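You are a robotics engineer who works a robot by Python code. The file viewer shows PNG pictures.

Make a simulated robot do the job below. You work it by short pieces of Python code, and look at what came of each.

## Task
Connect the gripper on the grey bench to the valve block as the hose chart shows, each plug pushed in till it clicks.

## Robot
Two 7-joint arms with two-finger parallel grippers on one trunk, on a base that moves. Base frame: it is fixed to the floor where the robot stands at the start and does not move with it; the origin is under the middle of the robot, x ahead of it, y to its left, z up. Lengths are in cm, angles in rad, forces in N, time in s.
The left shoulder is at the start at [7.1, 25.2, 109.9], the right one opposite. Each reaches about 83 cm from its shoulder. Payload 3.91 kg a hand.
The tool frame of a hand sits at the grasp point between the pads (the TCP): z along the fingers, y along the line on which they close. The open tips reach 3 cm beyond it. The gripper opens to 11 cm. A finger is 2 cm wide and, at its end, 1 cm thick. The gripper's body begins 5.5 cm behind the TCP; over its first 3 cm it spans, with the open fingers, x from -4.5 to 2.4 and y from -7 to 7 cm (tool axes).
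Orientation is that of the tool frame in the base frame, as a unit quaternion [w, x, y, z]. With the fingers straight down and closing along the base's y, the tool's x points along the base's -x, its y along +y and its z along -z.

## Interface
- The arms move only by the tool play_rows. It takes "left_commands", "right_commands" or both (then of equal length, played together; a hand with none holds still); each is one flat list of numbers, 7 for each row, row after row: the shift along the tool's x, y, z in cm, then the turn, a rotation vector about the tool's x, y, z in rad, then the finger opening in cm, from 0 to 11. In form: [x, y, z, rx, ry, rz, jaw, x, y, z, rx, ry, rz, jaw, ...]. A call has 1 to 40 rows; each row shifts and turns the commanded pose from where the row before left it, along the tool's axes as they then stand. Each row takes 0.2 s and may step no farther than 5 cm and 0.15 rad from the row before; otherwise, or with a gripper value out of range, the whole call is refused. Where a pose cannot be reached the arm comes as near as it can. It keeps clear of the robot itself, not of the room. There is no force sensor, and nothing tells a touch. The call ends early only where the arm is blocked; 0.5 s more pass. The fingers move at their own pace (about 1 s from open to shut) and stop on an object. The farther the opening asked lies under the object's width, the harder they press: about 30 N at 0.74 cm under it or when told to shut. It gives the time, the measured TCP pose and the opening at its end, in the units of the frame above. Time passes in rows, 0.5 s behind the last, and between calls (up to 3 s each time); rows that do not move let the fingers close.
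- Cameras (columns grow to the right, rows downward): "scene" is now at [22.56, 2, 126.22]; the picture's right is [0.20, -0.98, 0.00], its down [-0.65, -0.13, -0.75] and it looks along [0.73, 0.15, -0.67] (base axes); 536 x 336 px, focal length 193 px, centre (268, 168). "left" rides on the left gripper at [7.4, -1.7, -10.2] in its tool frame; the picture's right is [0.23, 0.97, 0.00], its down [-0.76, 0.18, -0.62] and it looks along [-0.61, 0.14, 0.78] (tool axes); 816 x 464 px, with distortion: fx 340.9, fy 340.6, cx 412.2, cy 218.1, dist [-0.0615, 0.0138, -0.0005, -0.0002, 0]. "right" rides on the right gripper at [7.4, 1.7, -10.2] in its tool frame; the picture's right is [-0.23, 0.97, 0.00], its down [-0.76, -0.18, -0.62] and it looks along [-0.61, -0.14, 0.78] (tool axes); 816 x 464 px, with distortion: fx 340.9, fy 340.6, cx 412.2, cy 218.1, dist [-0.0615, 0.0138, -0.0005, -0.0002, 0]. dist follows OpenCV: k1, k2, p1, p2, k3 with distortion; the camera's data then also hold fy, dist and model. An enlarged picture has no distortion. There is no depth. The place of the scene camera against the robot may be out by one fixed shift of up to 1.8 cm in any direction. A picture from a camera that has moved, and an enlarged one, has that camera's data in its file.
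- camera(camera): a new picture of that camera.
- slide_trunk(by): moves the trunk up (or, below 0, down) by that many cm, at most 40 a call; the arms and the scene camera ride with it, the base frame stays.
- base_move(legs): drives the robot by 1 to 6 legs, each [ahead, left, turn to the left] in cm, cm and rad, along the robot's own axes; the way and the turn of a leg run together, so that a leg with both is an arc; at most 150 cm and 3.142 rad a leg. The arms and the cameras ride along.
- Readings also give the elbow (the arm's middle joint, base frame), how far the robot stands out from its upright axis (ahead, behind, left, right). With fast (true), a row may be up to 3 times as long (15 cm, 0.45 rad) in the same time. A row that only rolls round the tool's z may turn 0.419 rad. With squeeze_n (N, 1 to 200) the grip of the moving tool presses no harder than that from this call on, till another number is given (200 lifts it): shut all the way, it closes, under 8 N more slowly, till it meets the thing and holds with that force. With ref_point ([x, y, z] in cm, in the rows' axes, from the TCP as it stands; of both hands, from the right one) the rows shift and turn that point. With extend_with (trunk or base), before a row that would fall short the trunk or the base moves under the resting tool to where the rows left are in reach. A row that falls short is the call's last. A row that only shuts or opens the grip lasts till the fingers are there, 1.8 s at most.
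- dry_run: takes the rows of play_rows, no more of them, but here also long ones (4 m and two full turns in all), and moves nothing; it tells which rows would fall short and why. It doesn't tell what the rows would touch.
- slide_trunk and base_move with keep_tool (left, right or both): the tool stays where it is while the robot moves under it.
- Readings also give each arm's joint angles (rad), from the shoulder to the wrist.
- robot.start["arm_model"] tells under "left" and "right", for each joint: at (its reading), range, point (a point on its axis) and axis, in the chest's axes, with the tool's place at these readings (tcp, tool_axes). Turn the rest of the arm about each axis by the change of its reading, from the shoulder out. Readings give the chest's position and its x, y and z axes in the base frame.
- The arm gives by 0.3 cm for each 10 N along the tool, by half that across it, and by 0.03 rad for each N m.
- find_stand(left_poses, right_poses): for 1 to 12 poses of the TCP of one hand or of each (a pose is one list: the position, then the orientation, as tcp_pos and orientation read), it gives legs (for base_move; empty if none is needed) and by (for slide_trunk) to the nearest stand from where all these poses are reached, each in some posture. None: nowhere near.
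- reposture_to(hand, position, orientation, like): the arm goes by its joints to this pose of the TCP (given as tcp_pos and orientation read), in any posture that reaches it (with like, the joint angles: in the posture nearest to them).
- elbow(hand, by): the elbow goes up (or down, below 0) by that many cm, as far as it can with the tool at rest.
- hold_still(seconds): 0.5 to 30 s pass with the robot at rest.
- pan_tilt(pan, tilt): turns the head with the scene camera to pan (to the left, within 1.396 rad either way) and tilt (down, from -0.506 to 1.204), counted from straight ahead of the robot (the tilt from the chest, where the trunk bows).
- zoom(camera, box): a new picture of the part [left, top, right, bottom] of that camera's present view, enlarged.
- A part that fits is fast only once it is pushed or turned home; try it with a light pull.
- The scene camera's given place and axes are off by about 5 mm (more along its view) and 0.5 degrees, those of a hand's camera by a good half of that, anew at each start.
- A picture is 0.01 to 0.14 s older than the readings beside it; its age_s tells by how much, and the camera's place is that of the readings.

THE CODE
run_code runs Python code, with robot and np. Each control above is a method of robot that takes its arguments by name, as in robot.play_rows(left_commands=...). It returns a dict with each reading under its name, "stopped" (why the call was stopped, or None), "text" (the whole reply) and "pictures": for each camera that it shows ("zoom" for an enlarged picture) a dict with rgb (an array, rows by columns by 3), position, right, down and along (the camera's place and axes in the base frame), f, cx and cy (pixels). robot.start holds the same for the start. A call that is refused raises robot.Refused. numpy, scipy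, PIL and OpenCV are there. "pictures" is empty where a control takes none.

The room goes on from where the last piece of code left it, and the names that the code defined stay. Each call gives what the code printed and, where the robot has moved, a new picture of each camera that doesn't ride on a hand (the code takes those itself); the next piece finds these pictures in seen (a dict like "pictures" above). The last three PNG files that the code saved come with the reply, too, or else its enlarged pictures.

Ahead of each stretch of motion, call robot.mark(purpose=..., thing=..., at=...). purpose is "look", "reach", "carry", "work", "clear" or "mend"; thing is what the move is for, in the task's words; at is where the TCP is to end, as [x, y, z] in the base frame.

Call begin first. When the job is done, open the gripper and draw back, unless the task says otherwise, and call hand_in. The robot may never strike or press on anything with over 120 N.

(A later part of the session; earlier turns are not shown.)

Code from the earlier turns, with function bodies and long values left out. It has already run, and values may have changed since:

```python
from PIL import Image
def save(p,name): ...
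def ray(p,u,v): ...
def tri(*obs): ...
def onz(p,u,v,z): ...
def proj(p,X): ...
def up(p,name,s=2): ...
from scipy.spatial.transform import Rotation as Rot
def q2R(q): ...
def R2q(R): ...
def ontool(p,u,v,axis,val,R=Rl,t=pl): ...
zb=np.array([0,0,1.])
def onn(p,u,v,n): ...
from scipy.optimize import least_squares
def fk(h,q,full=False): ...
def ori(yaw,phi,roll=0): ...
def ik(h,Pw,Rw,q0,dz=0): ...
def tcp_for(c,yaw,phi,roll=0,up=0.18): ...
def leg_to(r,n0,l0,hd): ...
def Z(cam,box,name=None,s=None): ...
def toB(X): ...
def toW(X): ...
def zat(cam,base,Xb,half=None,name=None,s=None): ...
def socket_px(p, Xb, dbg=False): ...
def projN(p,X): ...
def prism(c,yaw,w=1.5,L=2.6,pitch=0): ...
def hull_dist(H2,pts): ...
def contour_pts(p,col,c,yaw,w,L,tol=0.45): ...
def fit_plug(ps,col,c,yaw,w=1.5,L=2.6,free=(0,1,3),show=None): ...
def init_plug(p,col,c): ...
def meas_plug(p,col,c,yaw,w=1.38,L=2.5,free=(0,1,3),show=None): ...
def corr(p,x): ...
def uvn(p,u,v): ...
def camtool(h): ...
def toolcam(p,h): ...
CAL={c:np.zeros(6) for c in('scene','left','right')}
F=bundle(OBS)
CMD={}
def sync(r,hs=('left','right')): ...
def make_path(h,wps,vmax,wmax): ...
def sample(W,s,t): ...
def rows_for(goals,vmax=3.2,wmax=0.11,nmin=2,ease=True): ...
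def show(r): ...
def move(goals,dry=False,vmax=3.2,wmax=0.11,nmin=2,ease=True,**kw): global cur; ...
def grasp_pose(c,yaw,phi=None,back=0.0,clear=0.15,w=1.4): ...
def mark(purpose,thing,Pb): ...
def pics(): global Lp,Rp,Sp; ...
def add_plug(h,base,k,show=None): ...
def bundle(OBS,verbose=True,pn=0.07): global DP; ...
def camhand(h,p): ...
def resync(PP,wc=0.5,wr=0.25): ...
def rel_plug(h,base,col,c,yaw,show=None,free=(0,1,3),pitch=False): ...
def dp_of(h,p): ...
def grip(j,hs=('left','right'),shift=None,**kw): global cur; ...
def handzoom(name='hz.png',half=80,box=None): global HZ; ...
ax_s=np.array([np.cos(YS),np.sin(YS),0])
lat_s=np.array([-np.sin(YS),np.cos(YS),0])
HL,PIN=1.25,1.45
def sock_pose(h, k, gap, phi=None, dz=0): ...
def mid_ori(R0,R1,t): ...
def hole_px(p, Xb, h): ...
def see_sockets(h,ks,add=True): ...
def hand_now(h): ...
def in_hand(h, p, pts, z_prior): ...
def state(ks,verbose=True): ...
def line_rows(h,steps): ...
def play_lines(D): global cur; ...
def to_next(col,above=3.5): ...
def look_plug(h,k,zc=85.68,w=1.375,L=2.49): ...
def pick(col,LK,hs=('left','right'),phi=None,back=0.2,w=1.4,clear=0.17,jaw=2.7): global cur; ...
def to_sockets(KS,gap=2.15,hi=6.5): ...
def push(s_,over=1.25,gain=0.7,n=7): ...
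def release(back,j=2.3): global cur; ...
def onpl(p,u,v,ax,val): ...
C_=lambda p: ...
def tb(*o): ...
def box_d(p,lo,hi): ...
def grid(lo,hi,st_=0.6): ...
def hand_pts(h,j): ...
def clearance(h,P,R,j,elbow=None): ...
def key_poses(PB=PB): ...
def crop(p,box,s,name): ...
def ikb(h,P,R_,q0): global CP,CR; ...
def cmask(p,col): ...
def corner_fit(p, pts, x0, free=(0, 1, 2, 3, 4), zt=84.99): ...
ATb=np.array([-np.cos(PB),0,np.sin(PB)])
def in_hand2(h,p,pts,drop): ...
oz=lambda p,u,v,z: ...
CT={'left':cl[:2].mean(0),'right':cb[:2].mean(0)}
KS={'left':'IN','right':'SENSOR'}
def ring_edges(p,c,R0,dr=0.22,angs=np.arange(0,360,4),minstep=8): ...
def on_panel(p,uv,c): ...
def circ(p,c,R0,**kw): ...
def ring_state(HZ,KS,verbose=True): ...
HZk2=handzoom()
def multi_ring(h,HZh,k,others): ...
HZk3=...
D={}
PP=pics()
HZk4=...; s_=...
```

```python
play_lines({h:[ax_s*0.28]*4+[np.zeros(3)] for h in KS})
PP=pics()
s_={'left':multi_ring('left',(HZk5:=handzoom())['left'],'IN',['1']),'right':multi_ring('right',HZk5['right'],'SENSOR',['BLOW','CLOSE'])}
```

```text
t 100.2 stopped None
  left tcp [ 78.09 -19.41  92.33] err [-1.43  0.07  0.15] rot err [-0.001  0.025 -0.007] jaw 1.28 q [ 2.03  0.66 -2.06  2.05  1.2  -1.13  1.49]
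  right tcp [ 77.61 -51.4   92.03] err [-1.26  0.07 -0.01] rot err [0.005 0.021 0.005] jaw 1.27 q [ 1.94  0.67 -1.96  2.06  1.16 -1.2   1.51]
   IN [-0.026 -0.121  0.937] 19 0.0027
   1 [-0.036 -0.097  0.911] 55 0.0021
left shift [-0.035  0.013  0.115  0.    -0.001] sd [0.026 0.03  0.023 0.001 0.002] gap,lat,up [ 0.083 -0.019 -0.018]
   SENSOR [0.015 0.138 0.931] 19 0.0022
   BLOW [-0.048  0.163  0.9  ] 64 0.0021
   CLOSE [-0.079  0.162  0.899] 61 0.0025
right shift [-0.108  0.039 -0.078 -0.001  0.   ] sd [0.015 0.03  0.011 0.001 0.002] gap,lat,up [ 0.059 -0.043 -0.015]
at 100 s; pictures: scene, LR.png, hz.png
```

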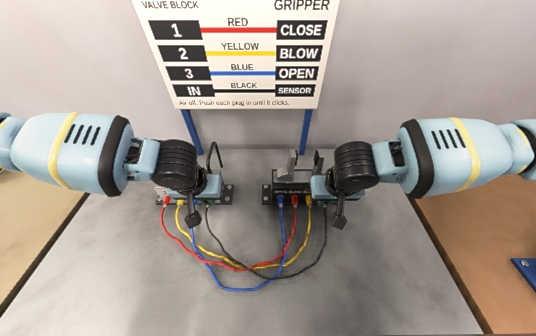

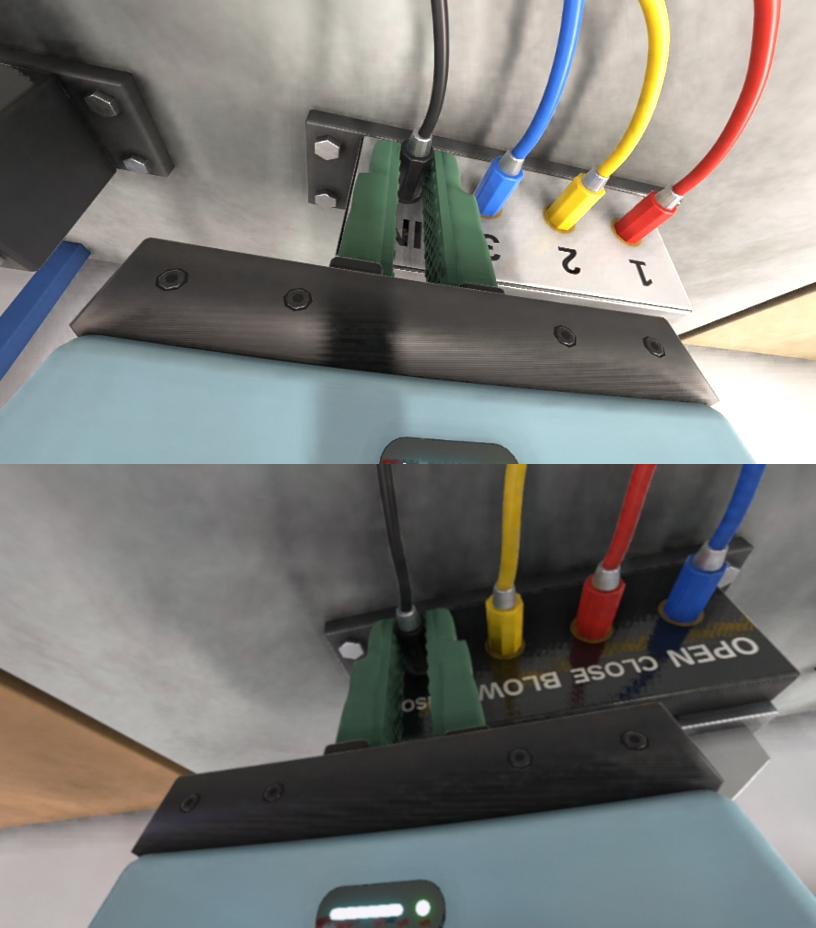

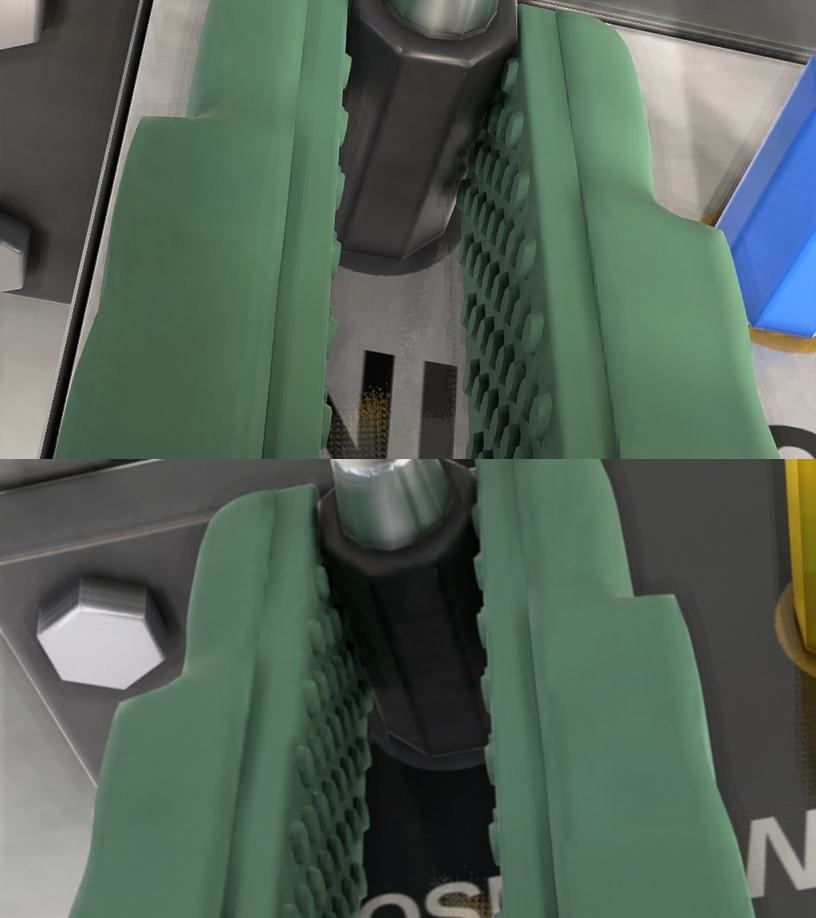

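```python
play_lines({h:[ax_s*-0.38]*4 for h in KS})
PP=pics()
s_={'left':multi_ring('left',(HZk6:=handzoom())['left'],'IN',['1']),'right':multi_ring('right',HZk6['right'],'SENSOR',['BLOW','CLOSE'])}
```

```text
t 101.3 stopped None
  left tcp [ 78.04 -19.4   92.28] err [0.04 0.06 0.1 ] rot err [-0.001  0.006 -0.004] jaw 1.28 q [ 2.03  0.67 -2.06  2.09  1.16 -1.14  1.53]
  right tcp [ 77.65 -51.37  91.98] err [ 0.29  0.08 -0.06] rot err [ 0.006 -0.003  0.004] jaw 1.27 q [ 1.94  0.67 -1.97  2.1   1.11 -1.21  1.55]
   IN [-0.059 -0.068  0.945] 19 0.0021
   1 [-0.114 -0.026  0.904] 55 0.0024
left shift [-0.079  0.032  0.089  0.    -0.   ] sd [0.026 0.029 0.022 0.001 0.002] gap,lat,up [ 0.09  -0.02  -0.031]
   SENSOR [-0.05  -0.037  0.905] 19 0.0011
   BLOW [-0.078 -0.05   0.906] 64 0.002
   CLOSE [-0.081 -0.063  0.907] 61 0.0019
right shift [-0.044  0.097  0.072 -0.    -0.002] sd [0.016 0.036 0.011 0.001 0.002] gap,lat,up [ 0.066 -0.036 -0.027]
at 101 s; pictures: scene, LR.png, hz.png
```

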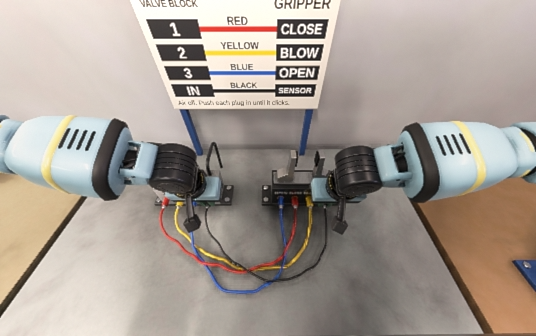

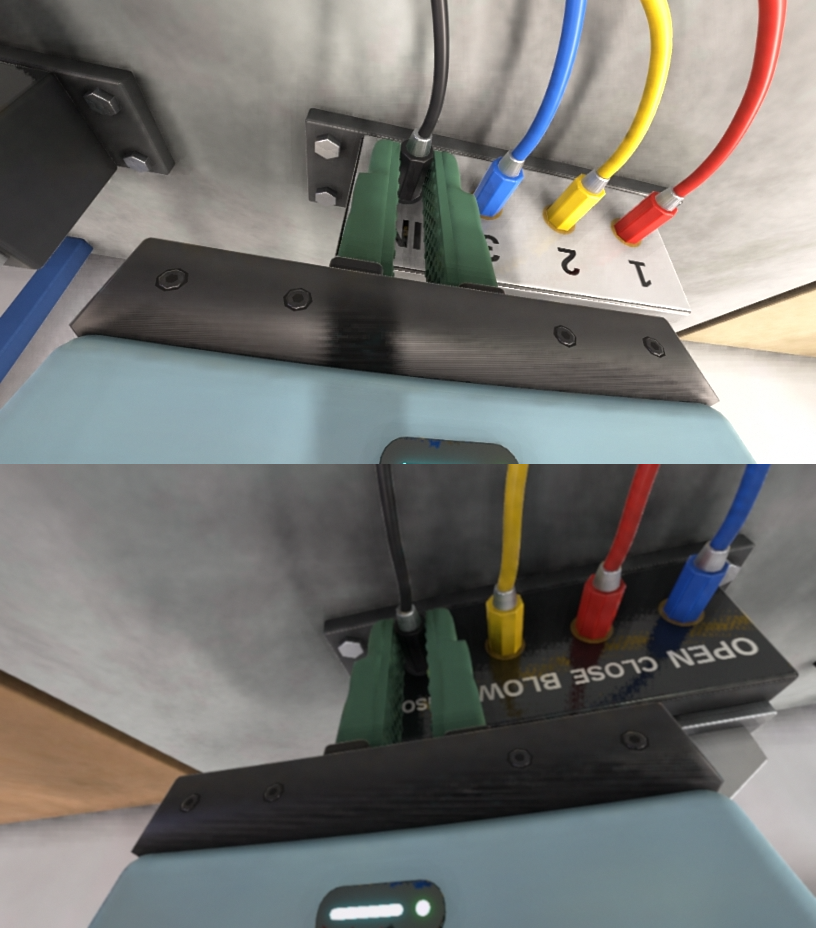

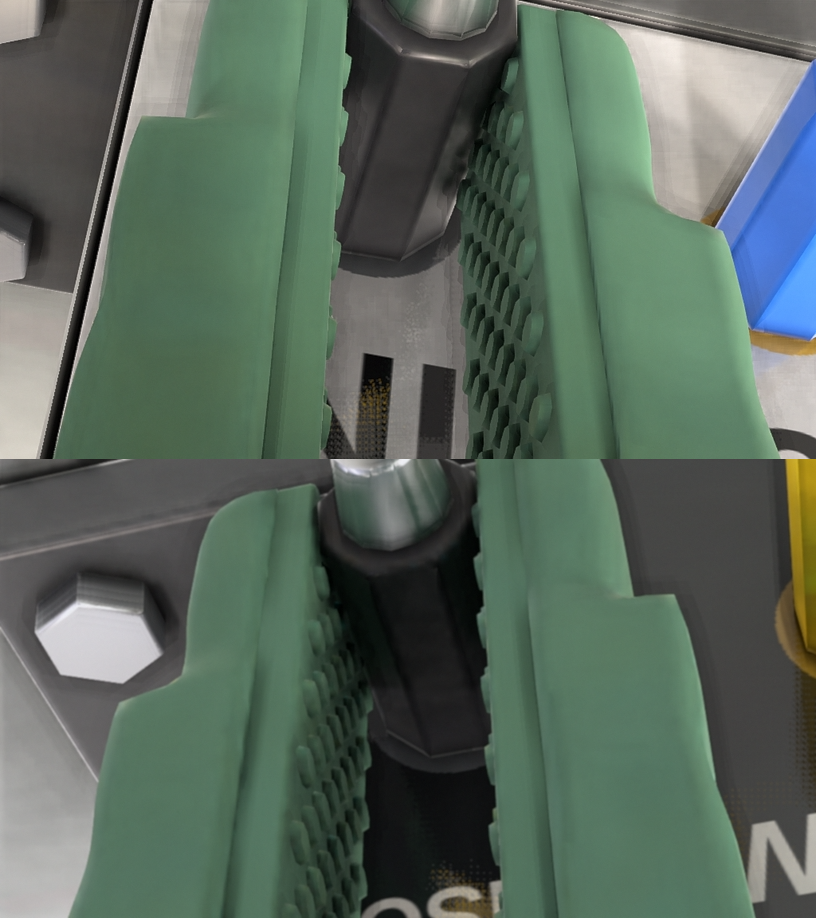

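```python
zr=Z('right',[470,70,740,222],'zr.png');zl=Z('left',[460,130,700,265],'zl.png')
ims=[Z('right',[455,125,555,200]),Z('right',[548,108,648,183]),Z('left',[525,170,625,245]),Z('left',[598,182,698,257])]
hh=min(p['rgb'].shape[0] for p in ims);ww=min(p['rgb'].shape[1] for p in ims)
Image.fromarray(np.vstack([np.hstack([p['rgb'][:hh,:ww] for p in ims[:2]]),np.hstack([p['rgb'][:hh,:ww] for p in ims[2:]])]).astype(np.uint8)).save('four.png');print(hh,ww)
```

```text
459 816
at 101 s; pictures: zr.png, zl.png, four.png
```

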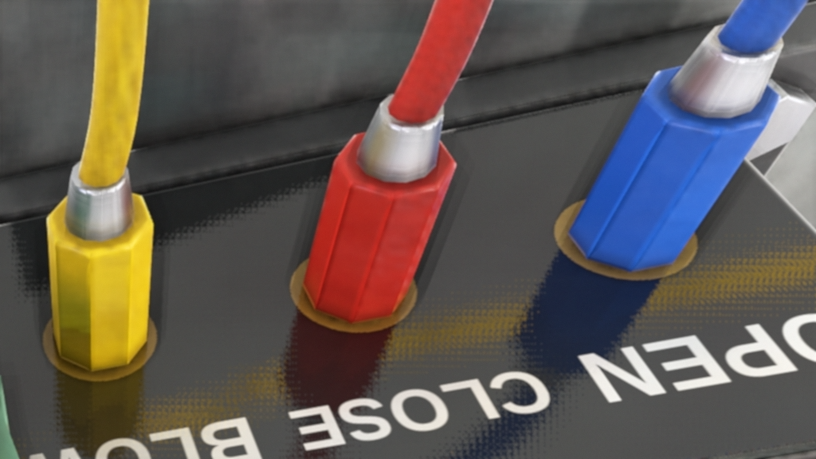

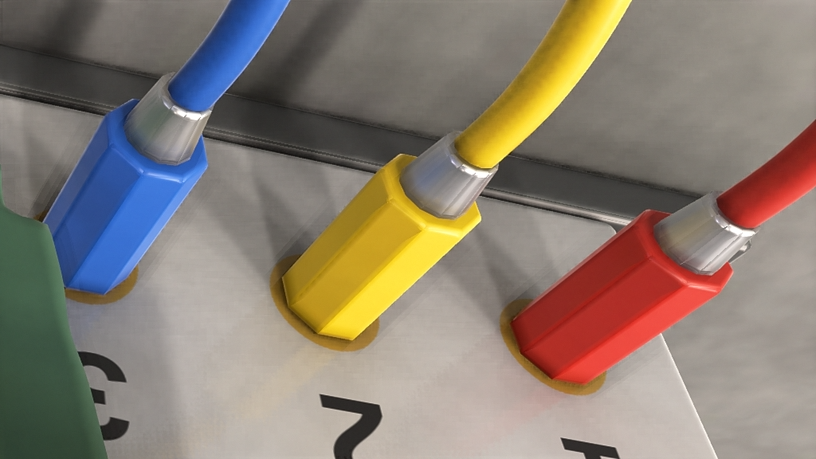

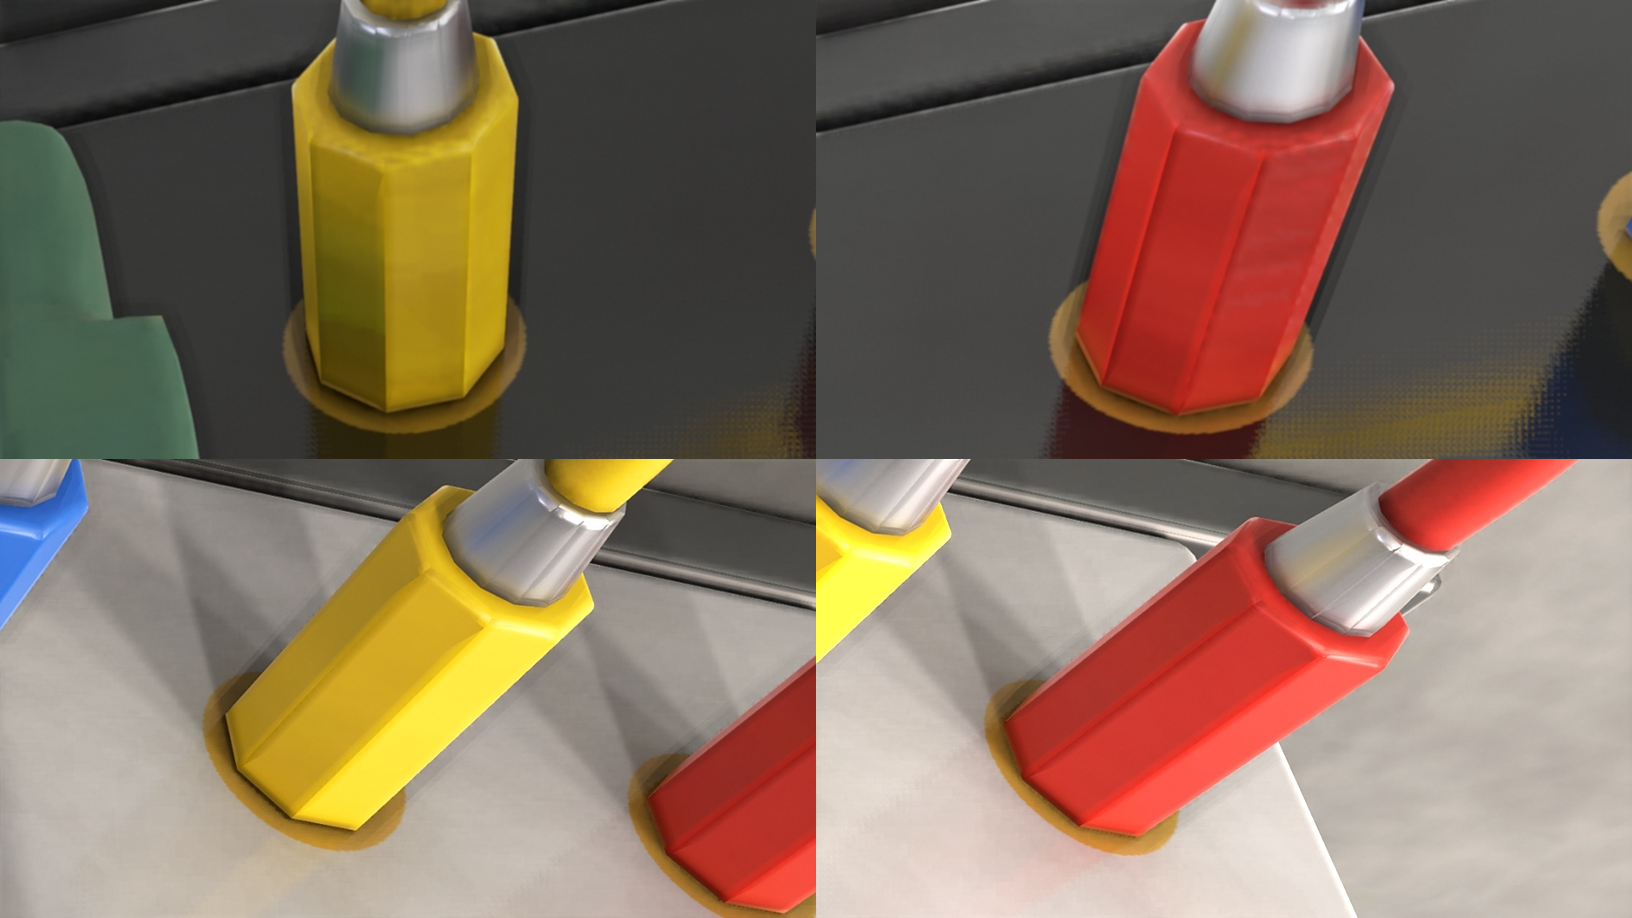

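```python
goals={}
for h,dl in(('left',3.0),('right',-3.0)):
    P0,R0_,_=CMD[h];goals[h]=[(P0+zb*3.8-ax_s*1.6,R0_,2.3),(P0+zb*14-ax_s*7+lat_s*dl,R0_,8.0)]
mark('clear','black sensor lead',goals['left'][-1][0])
for h in KS: CMD[h][2]=2.3
rows,tr=rows_for(goals,vmax=2.6)
for h in KS: rows[h+'_commands']=[0,0,0,0,0,0,2.3]+rows[h+'_commands']
dr=robot.dry_run(**rows);print(dr['text'])
if 'every row is in reach' in dr['text']:
    cur=robot.play_rows(**rows)
    for h in KS: CMD[h]=list(goals[h][-1])
    show(cur)
    PP=pics()
    e1=Z('scene',[140,140,350,300],'e1.png');
```

```text
every row is in reach
t 104.0 stopped None
  left tcp [ 70.98 -16.24 106.33] err [-0.07  0.11  0.15] rot err [ 0.002 -0.    -0.005] jaw 8.01 q [ 2.38  0.89 -1.93  2.41  1.5  -1.34  1.5 ]
  right tcp [ 70.38 -54.39 106.18] err [ 0.06 -0.03  0.14] rot err [ 0.001 -0.004 -0.001] jaw 8.01 q [ 2.27  0.87 -1.82  2.42  1.48 -1.41  1.56]
at 104 s; pictures: scene, LR.png, e1.png
```

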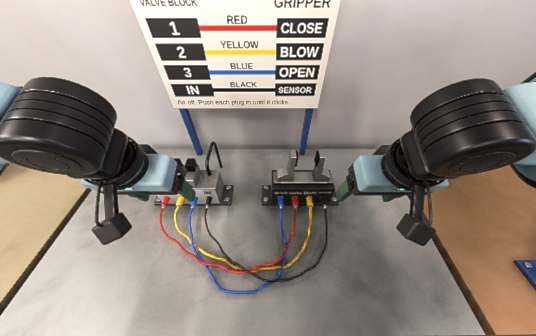

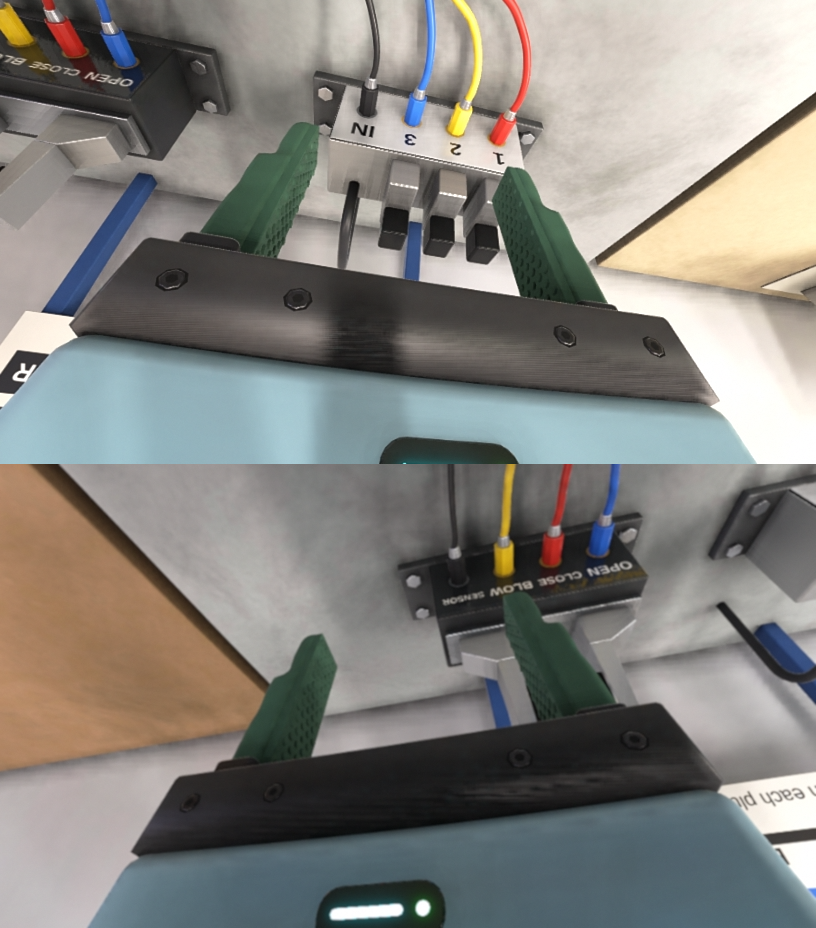

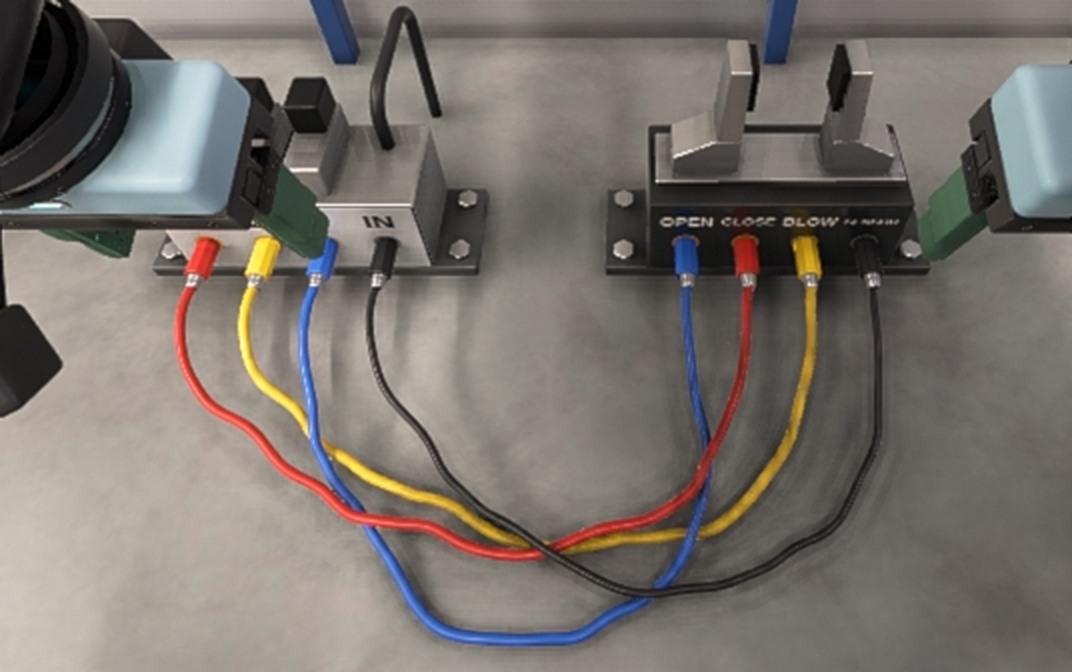

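```python
fl=Z('left',[335,65,535,178],'fl.png');fr=Z('right',[430,40,630,153],'fr.png')
```

```text
at 104 s; pictures: fl.png, fr.png
```

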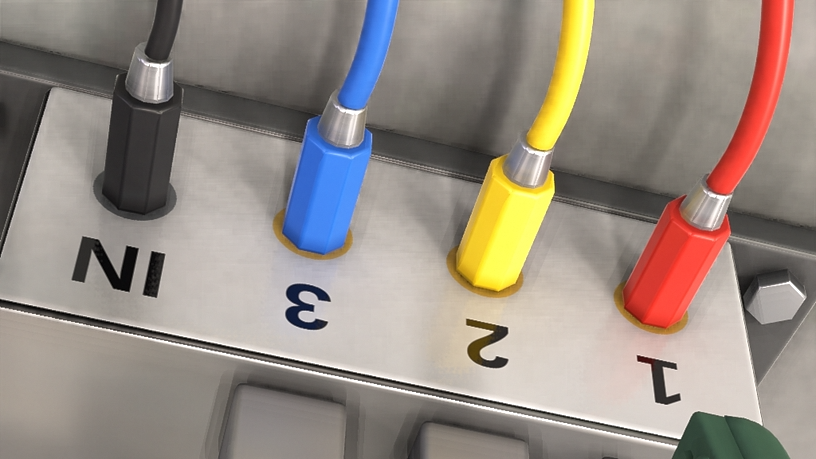

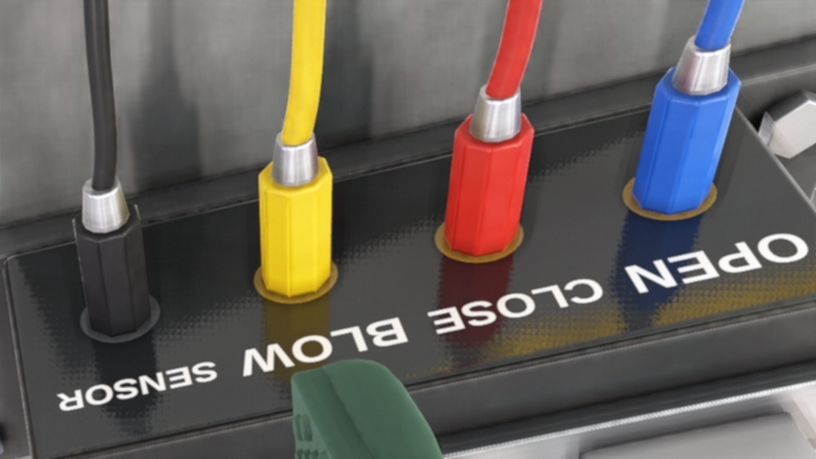

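Request:
hand_in()

```text
Handed in.
```

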